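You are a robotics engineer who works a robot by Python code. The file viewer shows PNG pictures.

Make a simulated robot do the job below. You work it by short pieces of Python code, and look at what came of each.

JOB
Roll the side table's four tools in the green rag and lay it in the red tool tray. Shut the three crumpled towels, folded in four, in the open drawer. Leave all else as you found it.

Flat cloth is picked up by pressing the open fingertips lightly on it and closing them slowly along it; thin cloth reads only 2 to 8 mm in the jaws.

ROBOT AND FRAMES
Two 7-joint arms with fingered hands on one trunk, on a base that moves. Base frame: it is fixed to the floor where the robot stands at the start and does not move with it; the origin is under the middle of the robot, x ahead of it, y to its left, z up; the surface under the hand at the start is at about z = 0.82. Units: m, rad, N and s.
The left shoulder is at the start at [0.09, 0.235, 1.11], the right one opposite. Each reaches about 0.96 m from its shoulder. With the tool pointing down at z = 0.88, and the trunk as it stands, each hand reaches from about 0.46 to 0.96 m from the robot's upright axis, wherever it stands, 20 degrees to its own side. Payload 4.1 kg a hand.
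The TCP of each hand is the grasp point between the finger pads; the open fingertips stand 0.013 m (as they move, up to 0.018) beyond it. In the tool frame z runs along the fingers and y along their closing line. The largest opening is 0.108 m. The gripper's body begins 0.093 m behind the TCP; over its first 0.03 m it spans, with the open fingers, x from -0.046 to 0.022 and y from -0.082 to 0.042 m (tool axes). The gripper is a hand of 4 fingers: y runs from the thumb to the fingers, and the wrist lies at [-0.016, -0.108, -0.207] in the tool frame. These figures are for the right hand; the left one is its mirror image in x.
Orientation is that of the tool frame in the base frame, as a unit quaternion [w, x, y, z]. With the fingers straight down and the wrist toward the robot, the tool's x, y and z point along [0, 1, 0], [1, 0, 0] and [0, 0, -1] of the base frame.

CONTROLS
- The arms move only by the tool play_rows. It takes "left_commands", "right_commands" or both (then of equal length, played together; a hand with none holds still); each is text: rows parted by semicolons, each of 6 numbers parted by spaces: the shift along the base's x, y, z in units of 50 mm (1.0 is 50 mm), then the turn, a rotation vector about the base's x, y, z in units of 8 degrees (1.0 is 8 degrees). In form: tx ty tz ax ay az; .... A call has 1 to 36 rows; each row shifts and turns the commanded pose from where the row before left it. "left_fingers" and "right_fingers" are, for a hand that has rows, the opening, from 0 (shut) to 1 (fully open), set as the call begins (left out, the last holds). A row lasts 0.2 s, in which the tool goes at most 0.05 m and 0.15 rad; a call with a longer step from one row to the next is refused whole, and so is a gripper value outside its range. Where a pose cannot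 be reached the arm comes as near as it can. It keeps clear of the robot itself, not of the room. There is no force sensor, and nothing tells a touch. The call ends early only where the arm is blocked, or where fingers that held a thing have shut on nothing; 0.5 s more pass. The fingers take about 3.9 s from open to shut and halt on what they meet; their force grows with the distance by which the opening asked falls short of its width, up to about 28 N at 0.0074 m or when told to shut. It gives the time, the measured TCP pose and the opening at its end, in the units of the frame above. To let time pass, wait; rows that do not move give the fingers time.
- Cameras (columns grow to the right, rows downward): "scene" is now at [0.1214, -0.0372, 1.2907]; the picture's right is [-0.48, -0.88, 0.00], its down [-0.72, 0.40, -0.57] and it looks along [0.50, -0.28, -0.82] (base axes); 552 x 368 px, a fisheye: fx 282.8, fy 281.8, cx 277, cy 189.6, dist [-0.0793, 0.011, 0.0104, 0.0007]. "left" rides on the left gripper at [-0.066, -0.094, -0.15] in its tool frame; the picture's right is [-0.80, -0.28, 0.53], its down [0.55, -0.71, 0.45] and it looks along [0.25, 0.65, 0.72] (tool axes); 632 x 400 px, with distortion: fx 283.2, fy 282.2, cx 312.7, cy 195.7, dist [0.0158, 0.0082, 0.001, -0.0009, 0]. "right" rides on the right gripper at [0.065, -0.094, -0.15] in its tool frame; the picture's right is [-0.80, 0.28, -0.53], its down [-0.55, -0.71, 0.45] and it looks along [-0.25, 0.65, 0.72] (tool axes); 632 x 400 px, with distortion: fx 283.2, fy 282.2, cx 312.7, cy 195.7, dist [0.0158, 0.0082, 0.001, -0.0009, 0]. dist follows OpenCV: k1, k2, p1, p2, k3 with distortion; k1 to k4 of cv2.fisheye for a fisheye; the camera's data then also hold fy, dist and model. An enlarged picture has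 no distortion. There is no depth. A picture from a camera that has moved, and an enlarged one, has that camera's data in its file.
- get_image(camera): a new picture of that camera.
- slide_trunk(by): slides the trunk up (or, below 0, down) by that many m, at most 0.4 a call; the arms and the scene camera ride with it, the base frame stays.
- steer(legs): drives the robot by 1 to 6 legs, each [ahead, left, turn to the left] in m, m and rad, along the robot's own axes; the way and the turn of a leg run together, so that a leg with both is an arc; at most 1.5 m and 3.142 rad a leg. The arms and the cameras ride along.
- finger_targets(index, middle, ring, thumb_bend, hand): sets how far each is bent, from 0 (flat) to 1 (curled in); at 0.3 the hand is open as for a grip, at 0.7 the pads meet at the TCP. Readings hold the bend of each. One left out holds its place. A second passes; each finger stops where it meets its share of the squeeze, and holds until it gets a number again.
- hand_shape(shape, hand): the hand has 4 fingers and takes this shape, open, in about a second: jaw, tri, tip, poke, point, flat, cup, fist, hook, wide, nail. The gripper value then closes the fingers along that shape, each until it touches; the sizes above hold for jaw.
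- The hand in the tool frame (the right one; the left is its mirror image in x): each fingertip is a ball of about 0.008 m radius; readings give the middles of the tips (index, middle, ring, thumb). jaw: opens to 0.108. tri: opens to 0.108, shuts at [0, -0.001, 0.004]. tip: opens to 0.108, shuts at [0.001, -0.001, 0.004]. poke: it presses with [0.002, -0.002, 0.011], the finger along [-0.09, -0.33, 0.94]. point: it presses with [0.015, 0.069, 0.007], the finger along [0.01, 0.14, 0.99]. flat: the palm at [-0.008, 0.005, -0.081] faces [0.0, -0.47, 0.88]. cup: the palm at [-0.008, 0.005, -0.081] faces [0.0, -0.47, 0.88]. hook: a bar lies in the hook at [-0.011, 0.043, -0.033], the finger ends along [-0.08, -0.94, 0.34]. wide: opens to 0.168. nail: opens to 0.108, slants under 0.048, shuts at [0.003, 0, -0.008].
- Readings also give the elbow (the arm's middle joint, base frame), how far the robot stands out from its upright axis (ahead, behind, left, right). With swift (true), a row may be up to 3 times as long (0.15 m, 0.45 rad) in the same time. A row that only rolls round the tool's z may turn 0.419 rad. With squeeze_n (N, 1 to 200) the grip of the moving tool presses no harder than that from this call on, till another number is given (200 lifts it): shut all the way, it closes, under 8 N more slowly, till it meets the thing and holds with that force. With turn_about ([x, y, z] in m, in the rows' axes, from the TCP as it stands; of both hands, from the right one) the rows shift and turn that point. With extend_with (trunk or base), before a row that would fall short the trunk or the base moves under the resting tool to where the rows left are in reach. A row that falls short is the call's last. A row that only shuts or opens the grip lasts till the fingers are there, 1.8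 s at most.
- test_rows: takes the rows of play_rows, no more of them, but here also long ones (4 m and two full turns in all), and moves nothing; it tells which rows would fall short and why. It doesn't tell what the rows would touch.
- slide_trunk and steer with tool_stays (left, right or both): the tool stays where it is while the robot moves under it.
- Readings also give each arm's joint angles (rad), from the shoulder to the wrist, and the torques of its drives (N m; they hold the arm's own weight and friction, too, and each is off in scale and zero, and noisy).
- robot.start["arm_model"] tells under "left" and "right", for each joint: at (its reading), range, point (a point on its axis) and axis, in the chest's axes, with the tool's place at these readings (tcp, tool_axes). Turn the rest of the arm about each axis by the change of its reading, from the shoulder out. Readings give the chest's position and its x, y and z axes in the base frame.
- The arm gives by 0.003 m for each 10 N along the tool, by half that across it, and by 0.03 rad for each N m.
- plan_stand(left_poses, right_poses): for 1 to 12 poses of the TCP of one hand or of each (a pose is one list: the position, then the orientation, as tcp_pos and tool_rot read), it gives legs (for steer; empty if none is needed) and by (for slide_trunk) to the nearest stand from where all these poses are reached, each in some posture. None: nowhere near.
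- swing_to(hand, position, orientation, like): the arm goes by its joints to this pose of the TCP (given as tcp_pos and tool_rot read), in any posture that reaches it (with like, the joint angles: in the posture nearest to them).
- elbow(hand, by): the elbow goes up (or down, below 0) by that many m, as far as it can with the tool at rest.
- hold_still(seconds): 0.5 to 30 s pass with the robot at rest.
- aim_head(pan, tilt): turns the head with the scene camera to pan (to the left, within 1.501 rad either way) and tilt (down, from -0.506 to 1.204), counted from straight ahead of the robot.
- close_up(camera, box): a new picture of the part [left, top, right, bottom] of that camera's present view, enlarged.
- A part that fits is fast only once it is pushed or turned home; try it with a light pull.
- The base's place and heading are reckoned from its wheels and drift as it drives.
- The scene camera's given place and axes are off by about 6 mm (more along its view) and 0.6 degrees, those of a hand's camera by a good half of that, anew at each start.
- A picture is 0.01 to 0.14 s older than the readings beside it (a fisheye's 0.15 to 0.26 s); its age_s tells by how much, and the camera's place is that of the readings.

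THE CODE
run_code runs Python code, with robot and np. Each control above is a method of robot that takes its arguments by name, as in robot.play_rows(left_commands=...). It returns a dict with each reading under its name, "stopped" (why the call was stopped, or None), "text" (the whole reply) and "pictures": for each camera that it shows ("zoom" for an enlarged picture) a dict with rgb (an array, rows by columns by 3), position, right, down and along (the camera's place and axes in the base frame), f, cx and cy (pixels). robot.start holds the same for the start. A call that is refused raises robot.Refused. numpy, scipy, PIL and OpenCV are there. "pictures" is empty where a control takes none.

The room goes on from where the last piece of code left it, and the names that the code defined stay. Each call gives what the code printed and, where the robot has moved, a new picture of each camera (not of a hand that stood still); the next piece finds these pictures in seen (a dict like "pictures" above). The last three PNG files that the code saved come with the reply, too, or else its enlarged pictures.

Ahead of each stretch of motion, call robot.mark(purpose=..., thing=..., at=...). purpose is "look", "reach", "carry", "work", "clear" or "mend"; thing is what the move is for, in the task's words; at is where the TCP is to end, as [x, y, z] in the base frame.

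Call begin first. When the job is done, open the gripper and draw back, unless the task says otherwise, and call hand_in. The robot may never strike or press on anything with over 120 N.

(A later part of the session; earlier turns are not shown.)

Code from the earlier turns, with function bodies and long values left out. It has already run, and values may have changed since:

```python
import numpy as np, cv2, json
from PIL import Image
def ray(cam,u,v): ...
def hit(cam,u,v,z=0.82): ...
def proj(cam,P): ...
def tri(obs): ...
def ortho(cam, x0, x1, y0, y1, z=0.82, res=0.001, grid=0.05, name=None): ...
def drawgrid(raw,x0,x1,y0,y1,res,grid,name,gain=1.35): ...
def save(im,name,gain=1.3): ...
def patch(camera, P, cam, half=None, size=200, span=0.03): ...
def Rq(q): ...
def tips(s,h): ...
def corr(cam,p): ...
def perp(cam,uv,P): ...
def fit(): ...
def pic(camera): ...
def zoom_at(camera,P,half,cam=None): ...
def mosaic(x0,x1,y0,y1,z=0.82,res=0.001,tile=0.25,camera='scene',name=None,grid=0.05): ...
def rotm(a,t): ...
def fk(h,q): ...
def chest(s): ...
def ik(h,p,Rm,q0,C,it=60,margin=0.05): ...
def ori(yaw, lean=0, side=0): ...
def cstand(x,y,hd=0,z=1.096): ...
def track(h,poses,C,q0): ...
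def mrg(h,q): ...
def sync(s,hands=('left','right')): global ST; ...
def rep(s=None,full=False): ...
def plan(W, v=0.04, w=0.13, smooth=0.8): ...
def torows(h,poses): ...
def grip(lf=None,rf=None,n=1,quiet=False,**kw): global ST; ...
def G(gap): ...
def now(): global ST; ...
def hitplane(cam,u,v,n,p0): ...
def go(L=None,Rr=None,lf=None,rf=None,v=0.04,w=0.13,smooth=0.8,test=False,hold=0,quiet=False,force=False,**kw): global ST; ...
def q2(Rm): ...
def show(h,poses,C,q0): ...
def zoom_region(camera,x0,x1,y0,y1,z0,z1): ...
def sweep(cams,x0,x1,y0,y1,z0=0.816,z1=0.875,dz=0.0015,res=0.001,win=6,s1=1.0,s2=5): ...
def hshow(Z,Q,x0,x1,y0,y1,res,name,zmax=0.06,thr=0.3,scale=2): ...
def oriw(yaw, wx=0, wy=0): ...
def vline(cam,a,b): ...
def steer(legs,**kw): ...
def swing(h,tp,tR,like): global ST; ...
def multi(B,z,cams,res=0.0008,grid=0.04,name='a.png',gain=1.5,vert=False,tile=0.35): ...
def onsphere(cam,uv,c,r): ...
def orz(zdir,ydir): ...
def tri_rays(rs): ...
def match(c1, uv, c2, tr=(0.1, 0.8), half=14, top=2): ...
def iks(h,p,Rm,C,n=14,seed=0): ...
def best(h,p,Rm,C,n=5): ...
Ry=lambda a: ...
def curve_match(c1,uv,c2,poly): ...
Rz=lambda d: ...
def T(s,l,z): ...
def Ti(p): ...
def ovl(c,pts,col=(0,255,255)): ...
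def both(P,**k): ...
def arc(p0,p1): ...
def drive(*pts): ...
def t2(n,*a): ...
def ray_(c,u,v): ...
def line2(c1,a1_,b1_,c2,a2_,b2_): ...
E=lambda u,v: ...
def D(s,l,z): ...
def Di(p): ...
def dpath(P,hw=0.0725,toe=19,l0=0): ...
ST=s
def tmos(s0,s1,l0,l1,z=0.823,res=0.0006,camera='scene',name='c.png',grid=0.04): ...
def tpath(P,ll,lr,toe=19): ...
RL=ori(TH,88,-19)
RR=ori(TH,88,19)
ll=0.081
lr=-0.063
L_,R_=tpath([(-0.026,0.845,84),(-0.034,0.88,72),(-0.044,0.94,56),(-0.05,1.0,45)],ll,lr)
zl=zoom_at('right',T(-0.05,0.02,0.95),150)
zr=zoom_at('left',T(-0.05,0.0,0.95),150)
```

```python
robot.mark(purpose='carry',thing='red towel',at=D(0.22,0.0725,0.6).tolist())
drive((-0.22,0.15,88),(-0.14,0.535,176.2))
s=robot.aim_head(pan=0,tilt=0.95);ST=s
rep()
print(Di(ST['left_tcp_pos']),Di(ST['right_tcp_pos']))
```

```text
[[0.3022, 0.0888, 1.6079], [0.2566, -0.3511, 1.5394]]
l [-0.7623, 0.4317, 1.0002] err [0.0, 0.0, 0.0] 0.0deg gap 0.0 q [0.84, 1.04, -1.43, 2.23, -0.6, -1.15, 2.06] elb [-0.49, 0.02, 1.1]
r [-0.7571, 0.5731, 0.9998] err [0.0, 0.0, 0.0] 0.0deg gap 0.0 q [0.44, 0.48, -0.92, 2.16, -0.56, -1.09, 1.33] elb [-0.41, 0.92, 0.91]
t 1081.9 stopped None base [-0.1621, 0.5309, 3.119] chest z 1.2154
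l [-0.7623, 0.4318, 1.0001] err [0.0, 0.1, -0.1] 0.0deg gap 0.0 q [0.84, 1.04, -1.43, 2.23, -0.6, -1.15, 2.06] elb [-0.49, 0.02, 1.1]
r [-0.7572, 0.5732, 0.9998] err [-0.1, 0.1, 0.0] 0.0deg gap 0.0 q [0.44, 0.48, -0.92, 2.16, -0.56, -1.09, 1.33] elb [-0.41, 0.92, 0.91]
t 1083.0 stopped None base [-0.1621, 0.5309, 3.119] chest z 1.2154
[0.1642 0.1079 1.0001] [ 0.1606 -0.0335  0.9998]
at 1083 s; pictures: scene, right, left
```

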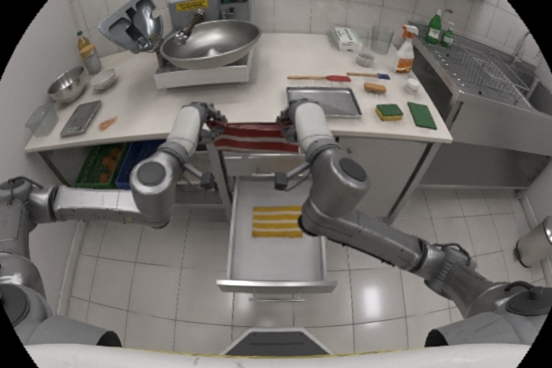

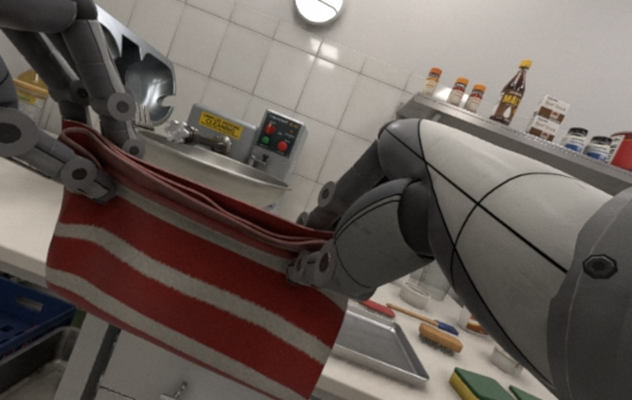

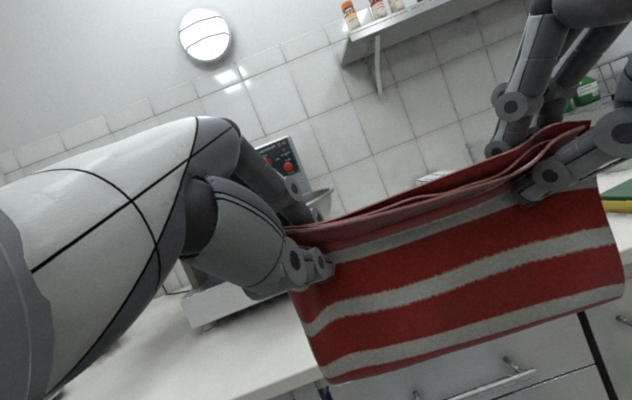

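```python
s=robot.slide_trunk(by=-0.38);sync(s,['left','right']);ST=s;rep()
def dover(name='a.png',half=120):
    z=zoom_at('scene',D(0.15,0,0.42),half); im=np.clip(z['rgb']*1.3,0,255).astype(np.uint8).copy()
    for seg in ([D(0,0.1685,0.436),D(0.45,0.1685,0.436)],[D(0,-0.1685,0.436),D(0.45,-0.1685,0.436)],[D(0,0.2,0.453),D(0,-0.2,0.453)],[D(0.204,0.1,0.385),D(0.204,-0.1,0.385)]):
        uv=proj(z,np.linspace(seg[0],seg[1],12))
        for u,v in uv: cv2.circle(im,(int(u),int(v)),1,(0,255,0),-1)
    Image.fromarray(im).resize((im.shape[1]*2,im.shape[0]*2),Image.BICUBIC).save(name); return z
zd=dover(half=150)
```

```text
l [-0.7614, 0.432, 0.6206] err [0.0, 0.0, 0.0] 0.0deg gap 0.0 q [0.84, 1.05, -1.43, 2.23, -0.6, -1.15, 2.06] elb [-0.49, 0.02, 0.72]
r [-0.7565, 0.5735, 0.6207] err [0.0, 0.0, 0.0] 0.0deg gap 0.0 q [0.44, 0.48, -0.92, 2.16, -0.56, -1.1, 1.33] elb [-0.41, 0.92, 0.53]
t 1088.3 stopped None base [-0.1621, 0.5309, 3.119] chest z 0.835
at 1088 s; pictures: scene, right, left, a.png
```

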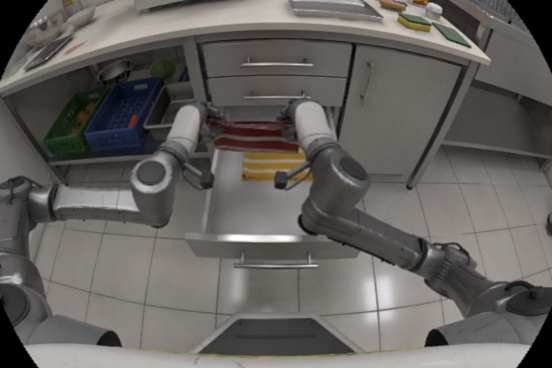

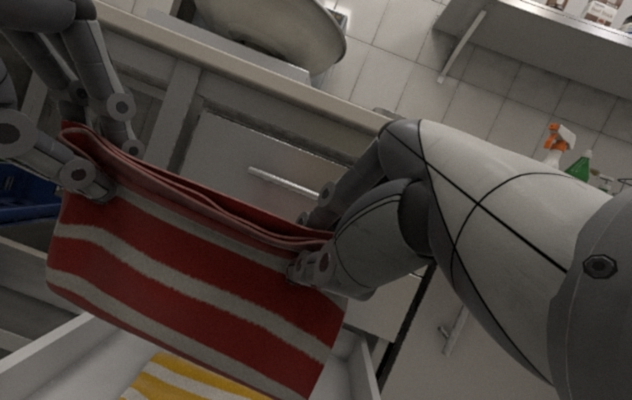

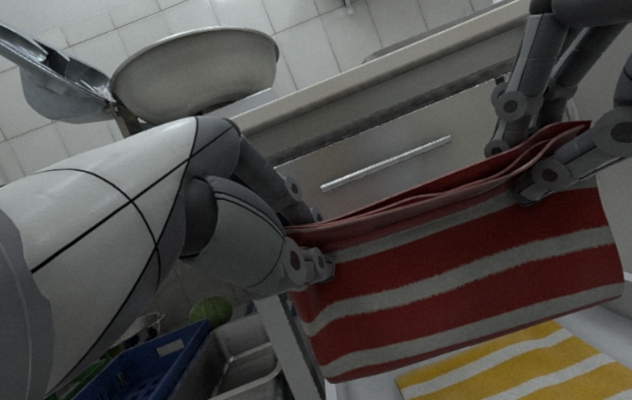

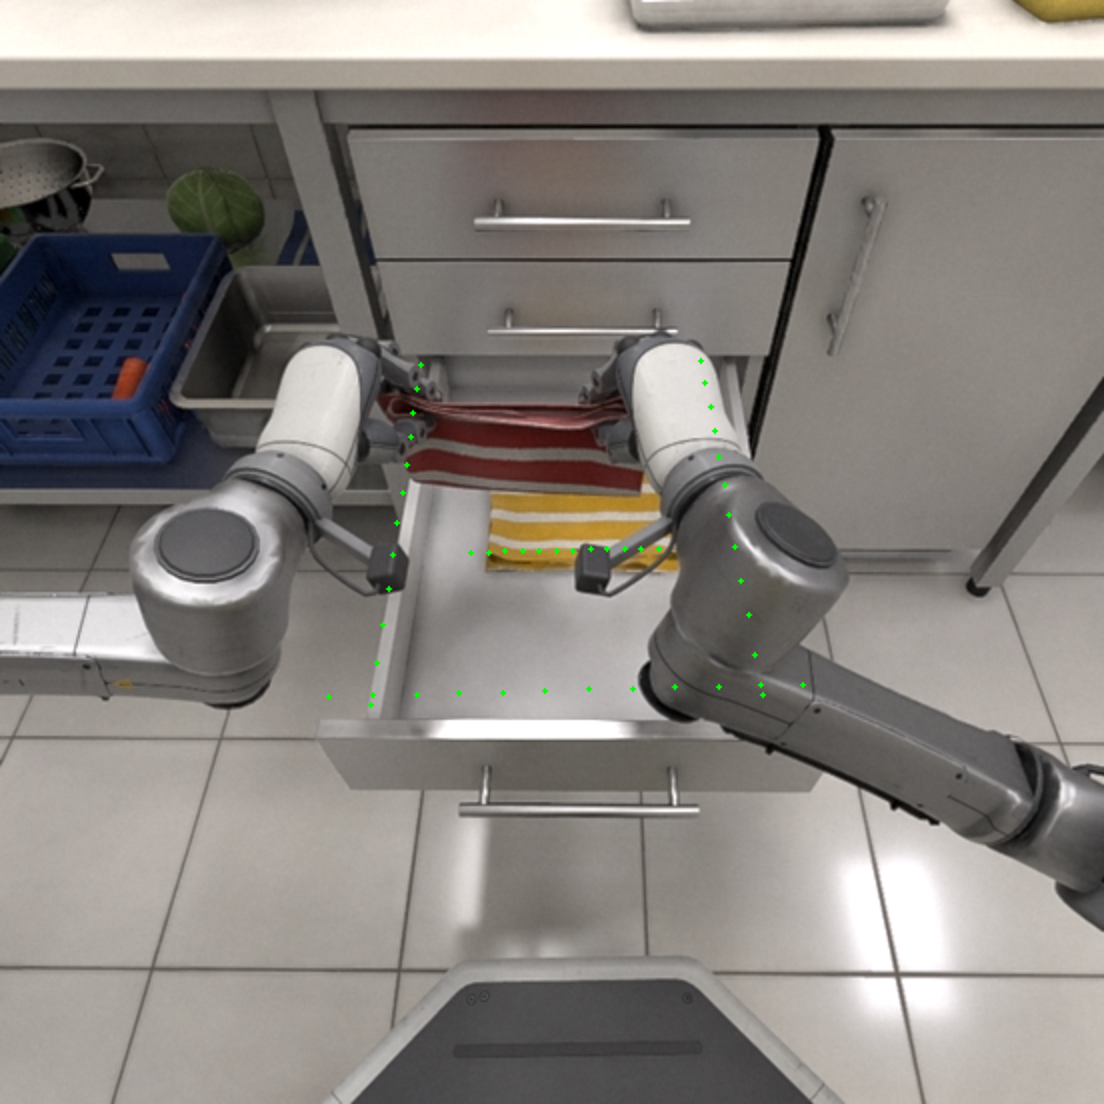

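```python
def H(px,z): return Di(hit(zd,px[0]/2,px[1]/2,z)) 
try:
    for nm,px,z in (('front inner top L',(323,721),0.453),('front inner top mid',(660,721),0.453),('front outer top L',(318,737),0.453),('handle L',(460,809),0.39),('handle R',(699,809),0.39),('side in top near',(383,716),0.436),('side in top far',(420,486),0.436),('side out top near',(370,716),0.436),('yellow near L',(487,571),0.383),('yellow near R',(676,572),0.383),('base front',(575,958),0.25),('front bot L',(351,789),0.331),('front bot R',(812,791),0.331)):
        print(nm,H(px,z))
except Exception as e: print(e)
```

```text
front inner top L [-0.0226  0.2013  0.453 ]
front inner top mid [-0.0302 -0.0755  0.453 ]
front outer top L [-0.0368  0.203   0.453 ]
handle L [-0.0772  0.0937  0.39  ]
handle R [-0.0828 -0.1095  0.39  ]
side in top near [-0.011   0.1572  0.436 ]
side in top far [0.2539 0.1506 0.436 ]
side out top near [-0.0107  0.1682  0.436 ]
yellow near L [0.1804 0.0827 0.383 ]
yellow near R [ 0.1736 -0.1158  0.383 ]
base front [-0.1721 -0.0009  0.25  ]
front bot L [-0.0341  0.2068  0.331 ]
front bot R [-0.0479 -0.2276  0.331 ]
at 1088 s; pictures: none, as the robot has not moved
```

```python
DO=D(-0.0285,-0.010,0)[:2].copy();DH=177.9
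print(DO,Di(ST['left_tcp_pos']),Di(ST['right_tcp_pos']),H((487,571),0.383),H((676,572),0.383))
def clearance(Ls,Rs):
    # rough clearance of hand points to the drawer's front (top 0.453, s in -0.018..0) and sides (top 0.436)
    pts=np.array([[0,-0.082,-0.093],[0,-0.082,-0.123],[0,-0.06,-0.06],[0.065,-0.094,-0.15],[-0.016,-0.108,-0.207]])
    for (p,Rm) in Rs:
        print(Di(p),[Di(p+Rm@q).round(3).tolist() for q in pts])
PL=[(0.205,0.58,45),(0.215,0.53,44),(0.186,0.497,39),(0.152,0.466,32),(0.123,0.438,24),(0.102,0.416,17),(0.097,0.408,15)]
L_,R_=dpath(PL,hw=0.072)
clearance(L_,R_)
go(L_,R_,v=0.02,test=True)
show('left',L_,chest(ST),np.array(ST['left_joint angles']));show('right',R_,chest(ST),np.array(ST['right_joint angles']))
print(np.round(Rq(ST['left_tool_rot']).as_matrix(),2),np.round(L_[0][1],2))
```

```text
[-0.56839684  0.54770101] [0.1886 0.1227 0.6206] [ 0.1889 -0.0189  0.6207] [0.2064 0.0981 0.383 ] [ 0.2048 -0.1004  0.383 ]
[ 0.205 -0.072  0.58 ] [[0.088, -0.112, 0.588], [0.068, -0.119, 0.609], [0.125, -0.1, 0.58], [0.021, -0.067, 0.62], [-0.0, -0.16, 0.65]]
[ 0.215 -0.072  0.53 ] [[0.098, -0.112, 0.54], [0.078, -0.119, 0.562], [0.135, -0.1, 0.532], [0.031, -0.066, 0.573], [0.011, -0.159, 0.604]]
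[ 0.186 -0.072  0.497] [[0.07, -0.112, 0.518], [0.053, -0.118, 0.541], [0.106, -0.1, 0.506], [0.006, -0.065, 0.554], [-0.011, -0.157, 0.59]]
[ 0.152 -0.072  0.466] [[0.04, -0.111, 0.501], [0.025, -0.116, 0.527], [0.074, -0.099, 0.485], [-0.02, -0.062, 0.543], [-0.033, -0.153, 0.584]]
[ 0.123 -0.072  0.438] [[0.016, -0.109, 0.49], [0.005, -0.113, 0.517], [0.048, -0.098, 0.468], [-0.037, -0.058, 0.537], [-0.045, -0.147, 0.583]]
[ 0.102 -0.072  0.416] [[0.002, -0.106, 0.481], [-0.006, -0.109, 0.51], [0.031, -0.096, 0.456], [-0.046, -0.054, 0.532], [-0.048, -0.14, 0.582]]
[ 0.097 -0.072  0.408] [[-0.001, -0.106, 0.477], [-0.008, -0.108, 0.506], [0.028, -0.096, 0.45], [-0.047, -0.053, 0.529], [-0.047, -0.138, 0.58]]
17 rows: every row is in reach
l [-0.78  0.48  0.58] err 0.000 [ 0.92  0.9  -1.52  2.08 -0.6  -1.11  1.86] elb [-0.52  0.06  0.71]
l [-0.79  0.48  0.53] err 0.000 [ 0.86  0.85 -1.53  1.95 -0.67 -1.04  1.92] elb [-0.52  0.07  0.68]
l [-0.76  0.48  0.5 ] err 0.000 [ 0.83  0.85 -1.56  1.99 -0.63 -1.07  1.87] elb [-0.51  0.07  0.67]
l [-0.72  0.48  0.47] err 0.000 [ 0.8   0.84 -1.6   2.05 -0.53 -1.11  1.8 ] elb [-0.5   0.07  0.66]
l [-0.69  0.48  0.44] err 0.000 [ 0.8   0.83 -1.63  2.1  -0.4  -1.15  1.74] elb [-0.5   0.07  0.66]
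l [-0.67  0.48  0.42] err 0.000 [ 0.8   0.81 -1.65  2.12 -0.27 -1.18  1.69] elb [-0.5   0.08  0.66]
l [-0.67  0.48  0.41] err 0.000 [ 0.8   0.81 -1.65  2.12 -0.23 -1.18  1.67] elb [-0.5   0.08  0.65]
r [-0.77  0.63  0.58] err 0.000 [ 0.43  0.67 -0.93  2.1  -0.52 -0.9   1.26] elb [-0.39  0.98  0.56]
r [-0.78  0.63  0.53] err 0.000 [ 0.38  0.63 -0.92  1.97 -0.61 -0.79  1.32] elb [-0.38  0.97  0.55]
r [-0.75  0.63  0.5 ] err 0.000 [ 0.34  0.65 -0.97  2.   -0.57 -0.84  1.29] elb [-0.36  0.98  0.54]
r [-0.72  0.63  0.47] err 0.000 [ 0.32  0.66 -1.04  2.06 -0.48 -0.94  1.24] elb [-0.36  0.98  0.54]
r [-0.69  0.62  0.44] err 0.000 [ 0.33  0.67 -1.09  2.11 -0.36 -1.05  1.19] elb [-0.36  0.98  0.54]
r [-0.67  0.62  0.42] err 0.000 [ 0.34  0.67 -1.13  2.13 -0.25 -1.14  1.15] elb [-0.36  0.98  0.54]
r [-0.66  0.62  0.41] err 0.000 [ 0.35  0.66 -1.13  2.13 -0.22 -1.15  1.15] elb [-0.36  0.98  0.54]
[[-0.25 -0.71 -0.66]
 [-0.94  0.02  0.34]
 [-0.23  0.71 -0.67]] [[-0.36 -0.66 -0.66]
 [-0.93  0.25  0.25]
 [ 0.    0.71 -0.71]]
at 1088 s; pictures: scene
```

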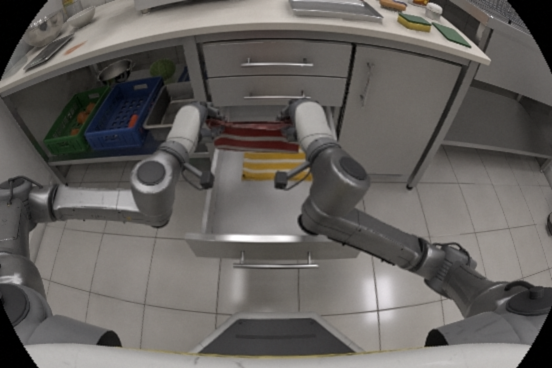

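```python
def fkw(h,q,C=None):
    c,Cx=C or chest(ST); t,Rt,P,A=fk(h,np.array(q)); return P@Cx.T+c, A@Cx.T
for h in ('right','left'):
    P,A=fkw(h,ST[h+'_joint angles'])
    print(h,[ (round(t,2),(2*proj(zd,P[5]+t*A[5])[0]).round().tolist()) for t in np.arange(-0.12,0.121,0.03)])
    print(' forearm',[ (round(t,2),(2*proj(zd,P[4]+t*A[4])[0]).round().tolist()) for t in (0,0.1,0.2)])
for h,W in (('right',R_),('left',L_)):
    for (p,Rm),(q,e,P) in zip(W,track(h,W,chest(ST),np.array(ST[h+'_joint angles']))):
        P,A=fkw(h,q); print(h[0],Di(p),[Di(P[5]+t*A[5]).round(3).tolist() for t in (-0.1,-0.05,0,0.05,0.1)])
```

```text
right [(np.float64(-0.12), [662.0, 711.0]), (np.float64(-0.09), [684.0, 683.0]), (np.float64(-0.06), [708.0, 652.0]), (np.float64(-0.03), [735.0, 620.0]), (np.float64(0.0), [763.0, 584.0]), (np.float64(0.03), [794.0, 545.0]), (np.float64(0.06), [828.0, 503.0]), (np.float64(0.09), [866.0, 457.0]), (np.float64(0.12), [907.0, 406.0])]
 forearm [(0, [1006.0, 797.0]), (0.1, [876.0, 737.0]), (0.2, [739.0, 674.0])]
left [(np.float64(-0.12), [185.0, 425.0]), (np.float64(-0.09), [194.0, 473.0]), (np.float64(-0.06), [202.0, 516.0]), (np.float64(-0.03), [208.0, 554.0]), (np.float64(0.0), [214.0, 587.0]), (np.float64(0.03), [220.0, 617.0]), (np.float64(0.06), [225.0, 645.0]), (np.float64(0.09), [229.0, 669.0]), (np.float64(0.12), [233.0, 692.0])]
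 forearm [(0, [-233.0, 645.0]), (0.1, [-489.0, 643.0]), (0.2, [-790.0, 640.0])]
r [ 0.205 -0.072  0.58 ] [[-0.023, -0.136, 0.555], [-0.012, -0.148, 0.603], [-0.0, -0.16, 0.65], [0.011, -0.172, 0.697], [0.022, -0.184, 0.744]]
r [ 0.215 -0.072  0.53 ] [[-0.012, -0.141, 0.508], [-0.0, -0.15, 0.556], [0.011, -0.159, 0.604], [0.022, -0.169, 0.652], [0.033, -0.178, 0.699]]
r [ 0.186 -0.072  0.497] [[-0.042, -0.139, 0.496], [-0.027, -0.148, 0.543], [-0.011, -0.157, 0.59], [0.004, -0.166, 0.636], [0.02, -0.176, 0.683]]
r [ 0.152 -0.072  0.466] [[-0.076, -0.133, 0.496], [-0.054, -0.143, 0.54], [-0.033, -0.153, 0.584], [-0.012, -0.163, 0.628], [0.009, -0.172, 0.672]]
r [ 0.123 -0.072  0.438] [[-0.1, -0.126, 0.502], [-0.072, -0.137, 0.542], [-0.045, -0.147, 0.583], [-0.018, -0.157, 0.624], [0.01, -0.167, 0.664]]
r [ 0.102 -0.072  0.416] [[-0.112, -0.12, 0.508], [-0.08, -0.13, 0.545], [-0.048, -0.141, 0.582], [-0.016, -0.151, 0.619], [0.016, -0.162, 0.656]]
r [ 0.097 -0.072  0.408] [[-0.114, -0.118, 0.508], [-0.08, -0.128, 0.544], [-0.047, -0.139, 0.58], [-0.014, -0.149, 0.616], [0.019, -0.16, 0.652]]
l [0.205 0.072 0.58 ] [[0.003, 0.129, 0.745], [0.001, 0.144, 0.697], [-0.0, 0.16, 0.65], [-0.002, 0.175, 0.602], [-0.004, 0.191, 0.555]]
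l [0.215 0.072 0.53 ] [[0.014, 0.122, 0.696], [0.012, 0.141, 0.65], [0.011, 0.16, 0.604], [0.009, 0.178, 0.557], [0.008, 0.196, 0.511]]
l [0.186 0.072 0.497] [[0.001, 0.122, 0.682], [-0.005, 0.139, 0.636], [-0.011, 0.157, 0.59], [-0.018, 0.175, 0.543], [-0.024, 0.193, 0.497]]
l [0.152 0.072 0.466] [[-0.008, 0.12, 0.675], [-0.02, 0.136, 0.63], [-0.033, 0.153, 0.584], [-0.046, 0.17, 0.539], [-0.059, 0.186, 0.493]]
l [0.123 0.072 0.438] [[-0.005, 0.116, 0.669], [-0.025, 0.131, 0.626], [-0.045, 0.147, 0.583], [-0.065, 0.163, 0.54], [-0.085, 0.178, 0.497]]
l [0.102 0.072 0.416] [[0.004, 0.11, 0.663], [-0.022, 0.126, 0.622], [-0.048, 0.141, 0.582], [-0.074, 0.156, 0.542], [-0.099, 0.171, 0.502]]
l [0.097 0.072 0.408] [[0.007, 0.109, 0.658], [-0.02, 0.124, 0.619], [-0.047, 0.139, 0.58], [-0.074, 0.154, 0.541], [-0.102, 0.168, 0.501]]
at 1088 s; pictures: none, as the robot has not moved
```

```python
robot.mark(purpose='carry',thing='red towel',at=D(0.097,0.072,0.408).tolist())
L_,R_=dpath([(0.212,0.58,44),(0.222,0.532,41),(0.205,0.508,36),(0.18,0.485,31)],hw=0.072)
go(L_,R_,v=0.016)
zl=zoom_at('right',D(0.2,0.02,0.43),170); zr=zoom_at('left',D(0.2,-0.02,0.43),170)
save([zl,zr],'a.png',1.5)
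```

```text
l [-0.7509, 0.4844, 0.485] err [0.0, 2.1, 0.0] 0.5deg gap 0.0 q [0.9, 0.86, -1.62, 2.05, -0.44, -1.09, 1.82] elb [-0.52, 0.07, 0.69]
r [-0.7456, 0.6244, 0.4843] err [0.0, -1.8, -0.7] 0.7deg gap 0.0 q [0.4, 0.66, -1.02, 2.06, -0.38, -0.98, 1.22] elb [-0.38, 0.98, 0.55]
t 1091.7 stopped None base [-0.1621, 0.5309, 3.119] chest z 0.8353
at 1092 s; pictures: scene, right, left, a.png
```

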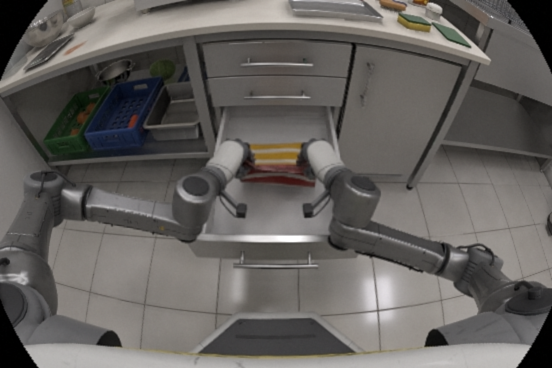

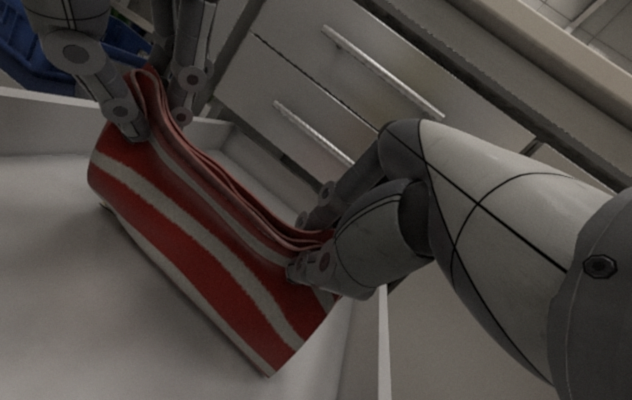

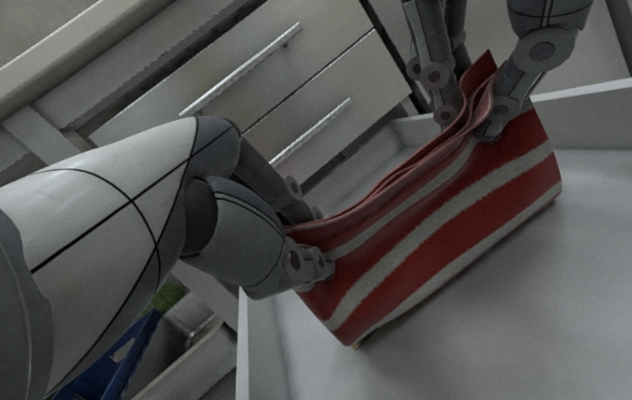

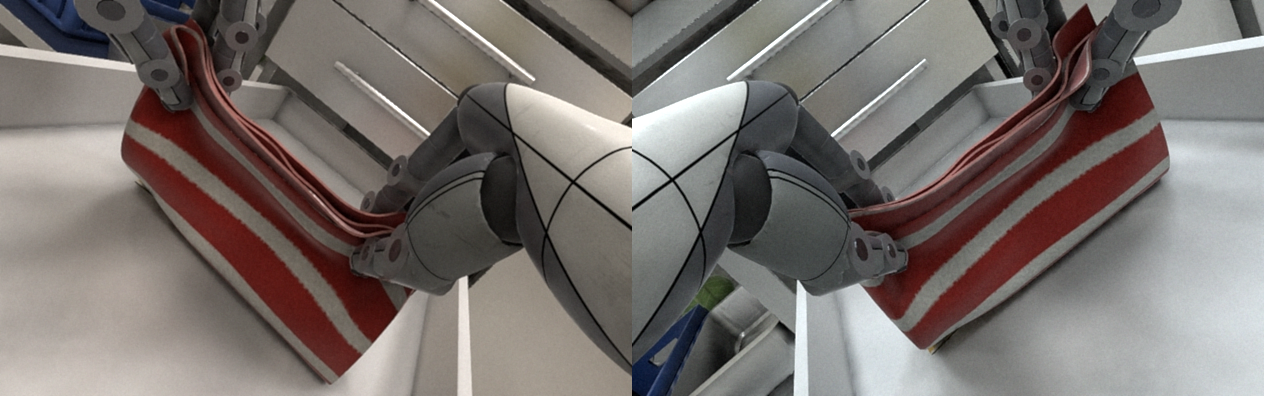

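```python
z=zoom_at('scene',D(0.2,0,0.42),50);save(z,'b.png',1.4)
print([(s_,zz,proj(z,D(s_,0,zz))[0].round().tolist()) for s_ in (0.18,0.2,0.22,0.25,0.3,0.34) for zz in (0.385,0.4)])
cl=pic('left');cr=pic('right')
for nm,a,b in (('R fold corner',(562,194),None),):
    pass
print('R cam bottom right corner',[Di(hit(cr,270,376,zz)) for zz in (0.38,0.39,0.40)])
print('L cam bottom right corner',[Di(hit(cl,562,194,zz)) for zz in (0.38,0.39,0.40)])
print('L cam bottom left corner',[Di(hit(cl,347,346,zz)) for zz in (0.38,0.39,0.40,0.42)])
print('R cam bottom left corner',[Di(hit(cr,89,180,zz)) for zz in (0.38,0.39,0.40,0.42)])
```

```text
[(0.18, 0.385, [279.0, 357.0]), (0.18, 0.4, [279.0, 340.0]), (0.2, 0.385, [279.0, 326.0]), (0.2, 0.4, [279.0, 309.0]), (0.22, 0.385, [279.0, 296.0]), (0.22, 0.4, [279.0, 279.0]), (0.25, 0.385, [279.0, 253.0]), (0.25, 0.4, [279.0, 236.0]), (0.3, 0.385, [279.0, 185.0]), (0.3, 0.4, [279.0, 167.0]), (0.34, 0.385, [279.0, 134.0]), (0.34, 0.4, [279.0, 116.0])]
R cam bottom right corner [array([ 0.188 , -0.1083,  0.38  ]), array([ 0.1784, -0.1056,  0.39  ]), array([ 0.1688, -0.103 ,  0.4   ])]
L cam bottom right corner [array([ 0.1832, -0.1128,  0.38  ]), array([ 0.1738, -0.1035,  0.39  ]), array([ 0.1644, -0.0942,  0.4   ])]
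L cam bottom left corner [array([0.2157, 0.1022, 0.38  ]), array([0.2045, 0.0999, 0.39  ]), array([0.1934, 0.0976, 0.4   ]), array([0.1711, 0.0931, 0.42  ])]
R cam bottom left corner [array([0.219 , 0.1251, 0.38  ]), array([0.2077, 0.1152, 0.39  ]), array([0.1965, 0.1052, 0.4   ]), array([0.174 , 0.0854, 0.42  ])]
at 1093 s; pictures: b.png
```

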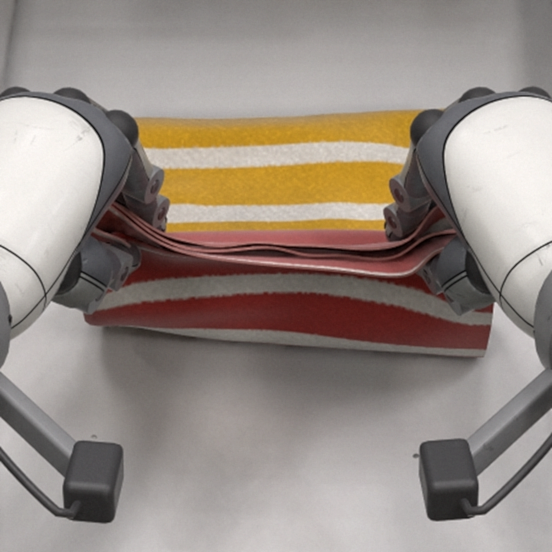

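```python
L_,R_=dpath([(0.15,0.463,26),(0.12,0.437,21),(0.098,0.416,16),(0.093,0.408,15)],hw=0.072)
go(L_,R_,v=0.014)
zl=zoom_at('right',D(0.12,0.02,0.41),170); zr=zoom_at('left',D(0.12,-0.02,0.41),170)
save([zl,zr],'a.png',1.5)
z=zoom_at('scene',D(0.15,0,0.42),60);save(z,'b.png',1.4)
```

```text
l [-0.6632, 0.4813, 0.4088] err [0.8, 2.1, 0.8] 0.4deg gap 0.0 q [0.86, 0.81, -1.73, 2.14, -0.25, -1.19, 1.75] elb [-0.52, 0.08, 0.67]
r [-0.6583, 0.6209, 0.4077] err [0.4, -2.2, -0.3] 0.4deg gap 0.0 q [0.34, 0.66, -1.15, 2.14, -0.24, -1.16, 1.16] elb [-0.36, 0.98, 0.54]
t 1095.2 stopped None base [-0.1621, 0.5309, 3.119] chest z 0.8358
at 1096 s; pictures: scene, right, left, a.png, b.png
```

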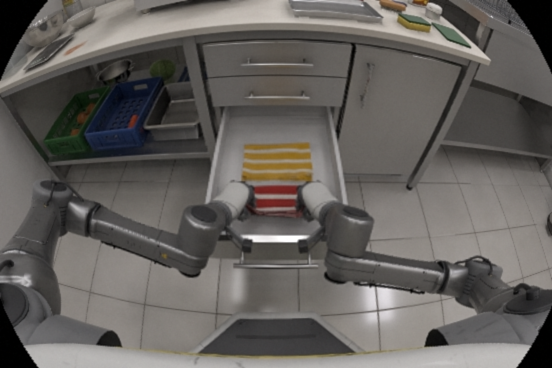

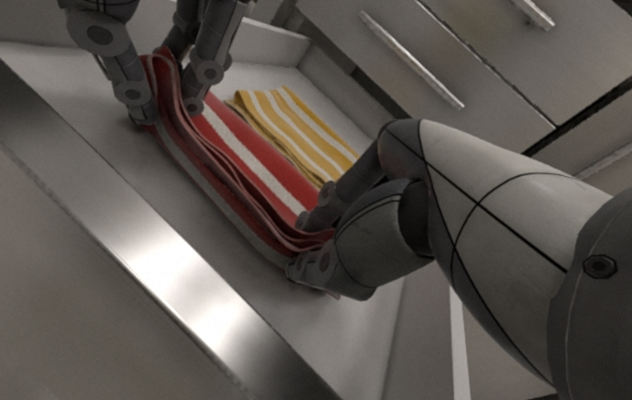

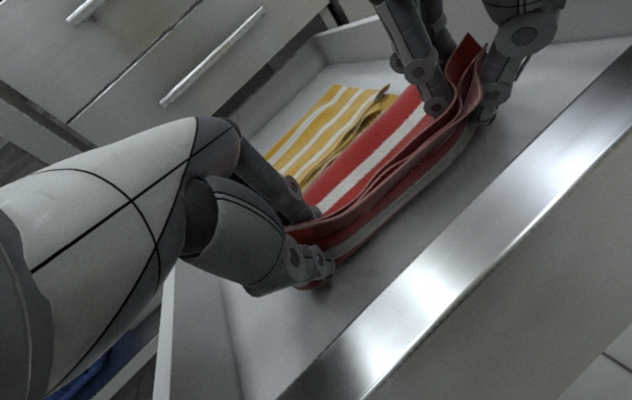

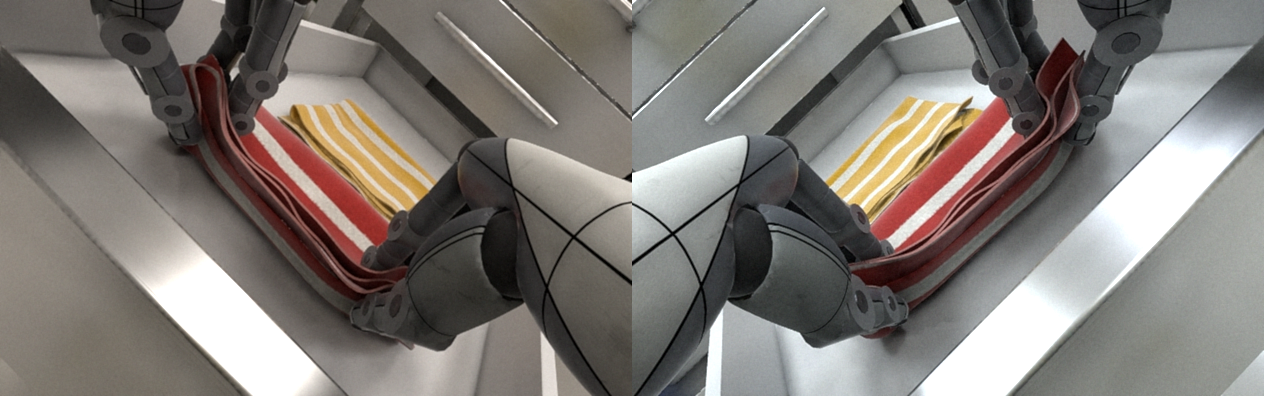

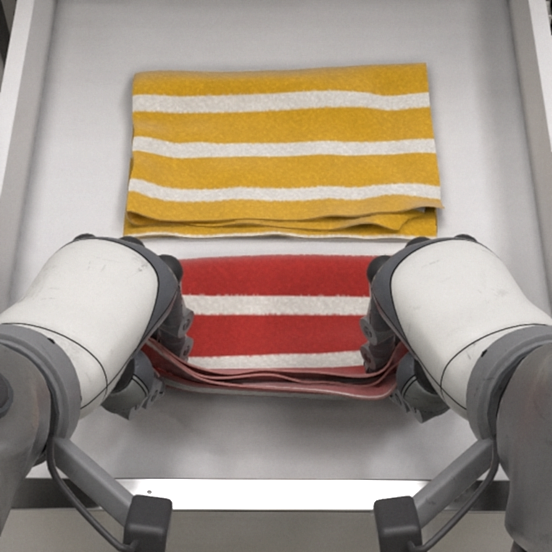

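```python
robot.mark(purpose='clear',thing='red towel',at=D(0.075,0.072,0.5).tolist())
grip(G(0.022),G(0.022),quiet=True)
L_,R_=dpath([(0.077,0.413,12),(0.063,0.43,9),(0.063,0.455,9),(0.08,0.51,14)],hw=0.072)
go(L_,R_,v=0.012)
zl=zoom_at('right',D(0.12,0.02,0.39),150); zr=zoom_at('left',D(0.12,-0.02,0.39),150)
save([zl,zr],'a.png',1.5)
z=zoom_at('scene',D(0.15,0,0.42),60);save(z,'b.png',1.4)
```

```text
l [-0.6504, 0.4783, 0.5098] err [0.6, -0.4, -0.2] 0.3deg gap 0.0236 q [1.0, 0.89, -1.67, 2.41, -0.05, -1.36, 1.68] elb [-0.54, 0.07, 0.72]
r [-0.6454, 0.623, 0.5094] err [0.3, 0.4, -0.6] 0.2deg gap 0.0217 q [0.47, 0.69, -1.1, 2.41, -0.06, -1.47, 1.11] elb [-0.41, 0.99, 0.57]
t 1099.7 stopped None base [-0.1621, 0.5309, 3.119] chest z 0.8352
at 1100 s; pictures: scene, right, left, a.png, b.png
```

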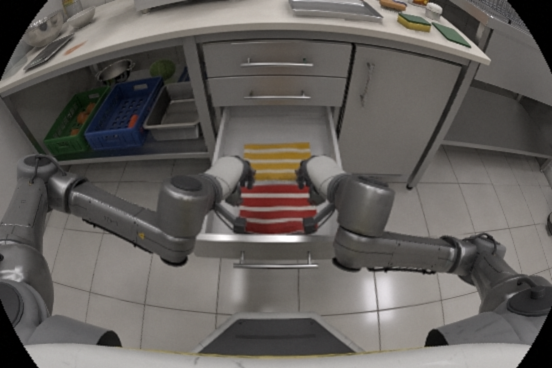

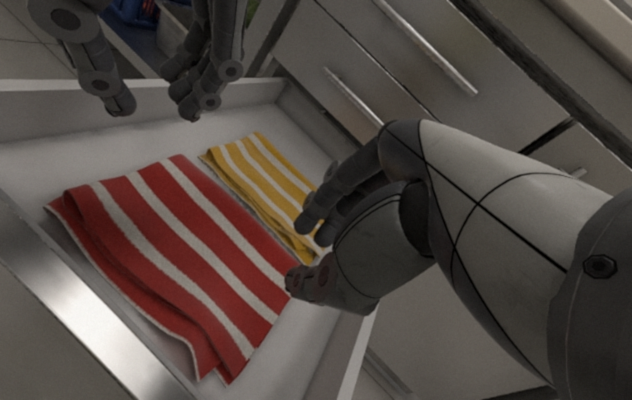

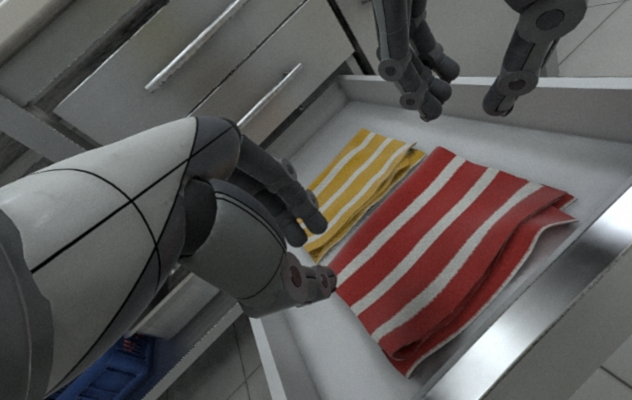

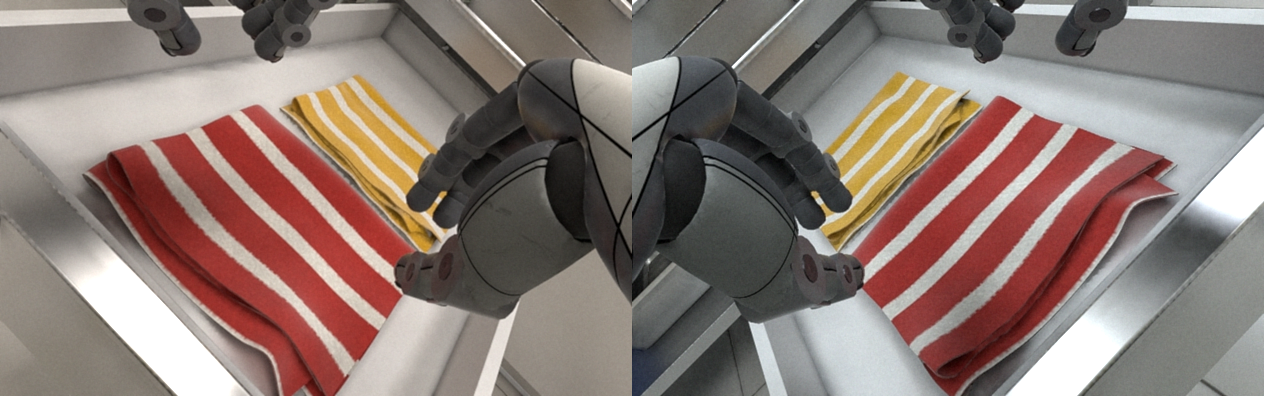

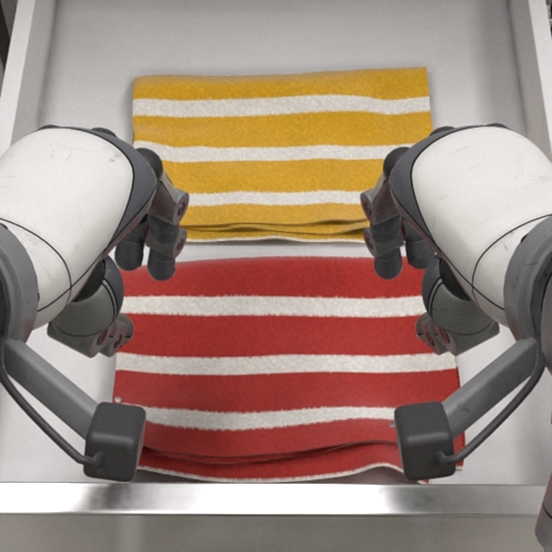

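```python
robot.mark(purpose='reach',thing='black towel',at=[0.42,-0.33,1.02])
L_,R_=dpath([(0.13,0.58,25),(0.17,0.65,32)],hw=0.10,toe=15)
go(L_,R_,lf=G(0.027),rf=G(0.027),v=0.035,quiet=True)
s=robot.slide_trunk(by=0.38);sync(s,['left','right']);ST=s;rep()
print([ (k,v) for k,v in ST.items() if 'stands' in k or 'out' in k])
```

```text
l [-0.7421, 0.4532, 1.029] err [0.0, 0.0, 0.0] 0.0deg gap 0.0266 q [1.13, 1.05, -1.52, 2.42, -0.11, -1.3, 1.72] elb [-0.53, 0.04, 1.18]
r [-0.735, 0.6544, 1.0278] err [0.0, 0.0, 0.0] 0.0deg gap 0.0251 q [0.61, 0.76, -0.9, 2.42, -0.07, -1.4, 1.13] elb [-0.45, 1.0, 1.0]
t 1106.6 stopped None base [-0.1621, 0.5309, 3.119] chest z 1.215
[('stands out', [0.62, 0.29, 0.58, 0.54])]
at 1107 s; pictures: scene, right, left
```

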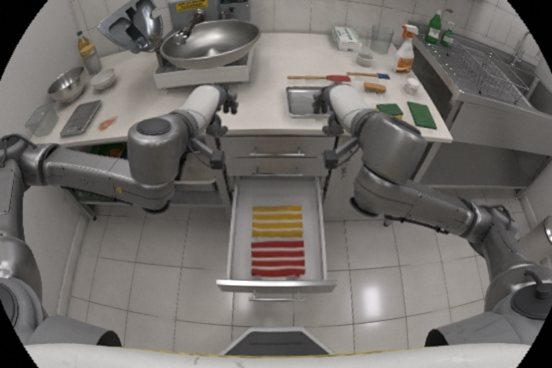

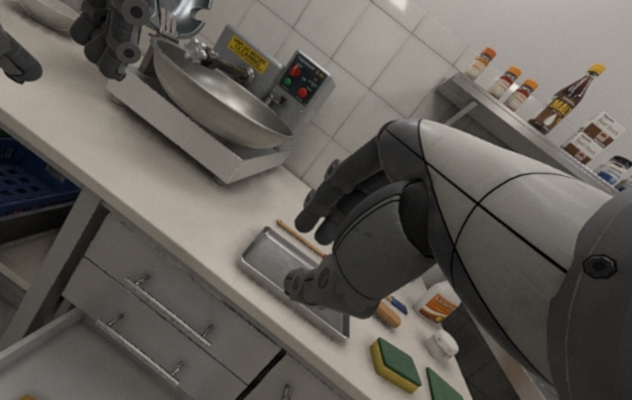

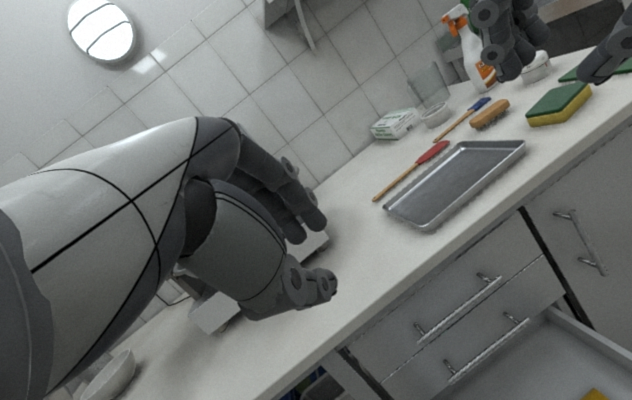

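```python
drive((-0.2,0.2,80),(-0.06,-0.05,-28))
s=robot.aim_head(pan=-0.05,tilt=0.6);ST=s
z=zoom_at('scene',[0.73,-0.68,0.83],55);save(z,'a.png',1.3)
```

```text
[[-0.2632, 0.2715, -1.7227], [0.0189, -0.3333, -1.885]]
l [0.4861, -0.2787, 1.0299] err [0.0, 0.0, 0.0] 0.0deg gap 0.0266 q [1.13, 1.05, -1.52, 2.42, -0.1, -1.31, 1.71] elb [0.52, 0.18, 1.18]
r [0.3774, -0.448, 1.029] err [0.0, 0.0, 0.0] 0.0deg gap 0.0251 q [0.61, 0.76, -0.9, 2.42, -0.07, -1.4, 1.13] elb [-0.05, -0.6, 1.0]
t 1115.8 stopped None base [-0.0558, -0.0507, -0.558] chest z 1.215
at 1117 s; pictures: scene, right, left, a.png
```

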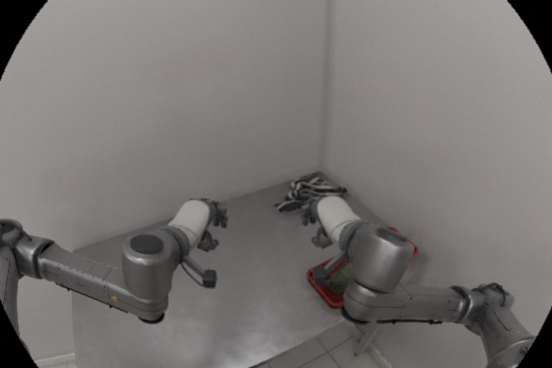

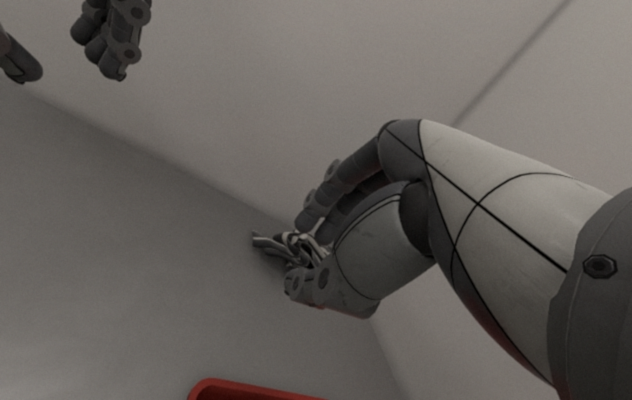

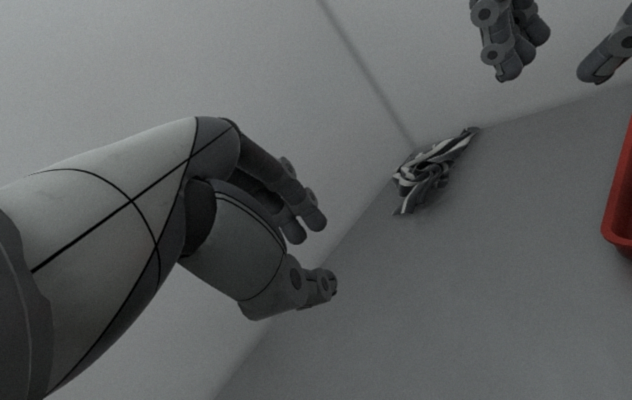

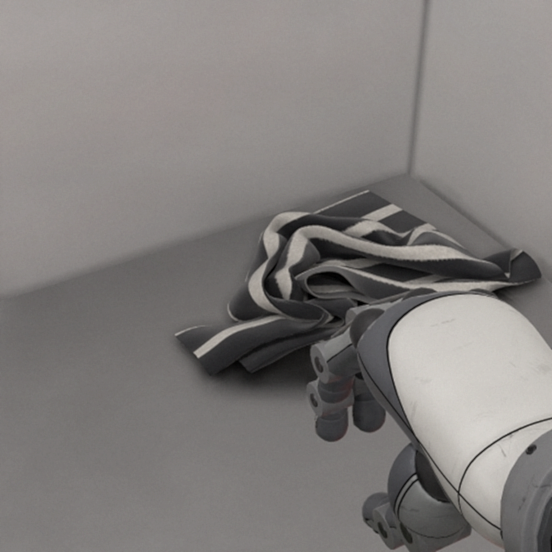

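```python
P0=hit(z,200,350,0.83);print(P0)
zs=zoom_at('scene',P0+[0.0,-0.03,0],28);zl=zoom_at('left',P0+[0.0,-0.03,0],34);zr=zoom_at('right',P0+[0.0,-0.03,0],34)
save(zs,'a.png',1.6);save([zl,zr],'b.png',1.9)
print(zs['rgb'].shape,zl['rgb'].shape,zr['rgb'].shape)
```

```text
[ 0.68839946 -0.5812664   0.83      ]
(552, 552, 3) (396, 632, 3) (396, 632, 3)
at 1117 s; pictures: a.png, b.png
```

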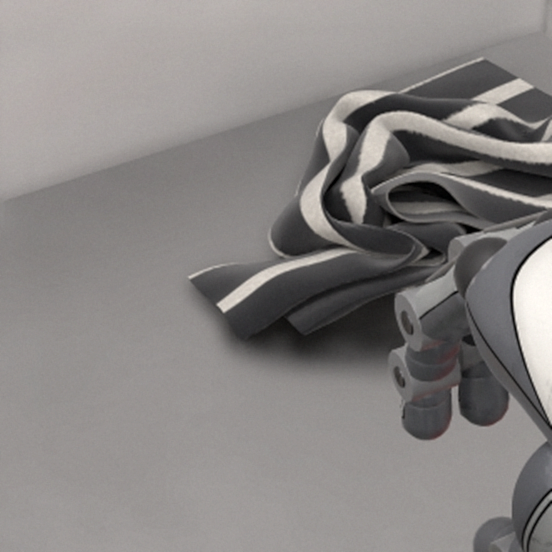

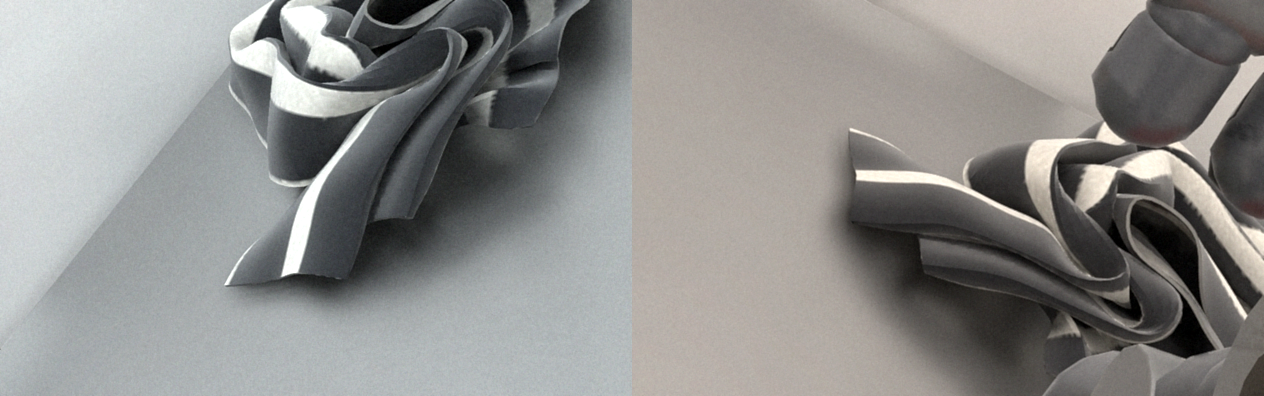

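```python
pts={'A corner':((188,277),(224,286),(217,128)),'B stripe':((222,309),(288,276),(223,176)),'C fold':((245,339),(345,278),(218,221)),'D':((303,333),(413,217),(292,274)),'E':((287,318),(372,221),(288,236))}
TP={}
for k,(a,b,c) in pts.items():
    p,e=tri([(zs,*a),(zl,*b),(zr,*c)]);p2,e2=tri([(zl,*b),(zr,*c)]);TP[k[0]]=p;print(k,p.round(4),e,p2.round(4),e2)
sc=pic('scene')
print('corner far',hit(z,408,175,0.82),'back edge',hit(z,0,297,0.82),'right edge',hit(z,530,283,0.82))
print('near edge',[hit(sc,u,v,0.82).round(3) for u,v in ((262,363),(300,343),(335,324))])
print('back edge',[hit(sc,u,v,0.82).round(3) for u,v in ((76,248),(250,192),(322,172))])
z2=zoom_at('scene',[0.27,-0.35,0.82],70);save(z2,'c.png')
save(zoom_at('left',[0.73,-0.66,0.84],55),'a.png',1.9)
```

```text
A corner [ 0.7204 -0.5798  0.8231] [0.0016, 0.0007, 0.0014] [ 0.7167 -0.5764  0.8252] [0.0002, 0.0002]
B stripe [ 0.6886 -0.5766  0.8258] [0.002, 0.0004, 0.0016] [ 0.6858 -0.5733  0.8277] [0.0, 0.0]
C fold [ 0.6651 -0.573   0.8244] [0.0022, 0.0004, 0.002] [ 0.6612 -0.5687  0.8271] [0.0002, 0.0002]
D [ 0.6494 -0.5971  0.8264] [0.0016, 0.001, 0.0014] [ 0.6449 -0.5931  0.829 ] [0.0002, 0.0002]
E [ 0.6609 -0.5945  0.8302] [0.0016, 0.0008, 0.0014] [ 0.6583 -0.5913  0.8322] [0.0005, 0.0005]
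corner far [ 0.79132971 -0.87983913  0.82      ] back edge [ 0.84185661 -0.50150914  0.82      ] right edge [ 0.61594341 -0.84588319  0.82      ]
near edge [array([ 0.26, -0.23,  0.82]), array([ 0.253, -0.331,  0.82 ]), array([ 0.242, -0.431,  0.82 ])]
back edge [array([0.917, 0.16 , 0.82 ]), array([ 0.838, -0.557,  0.82 ]), array([ 0.786, -0.879,  0.82 ])]
at 1117 s; pictures: c.png, a.png
```

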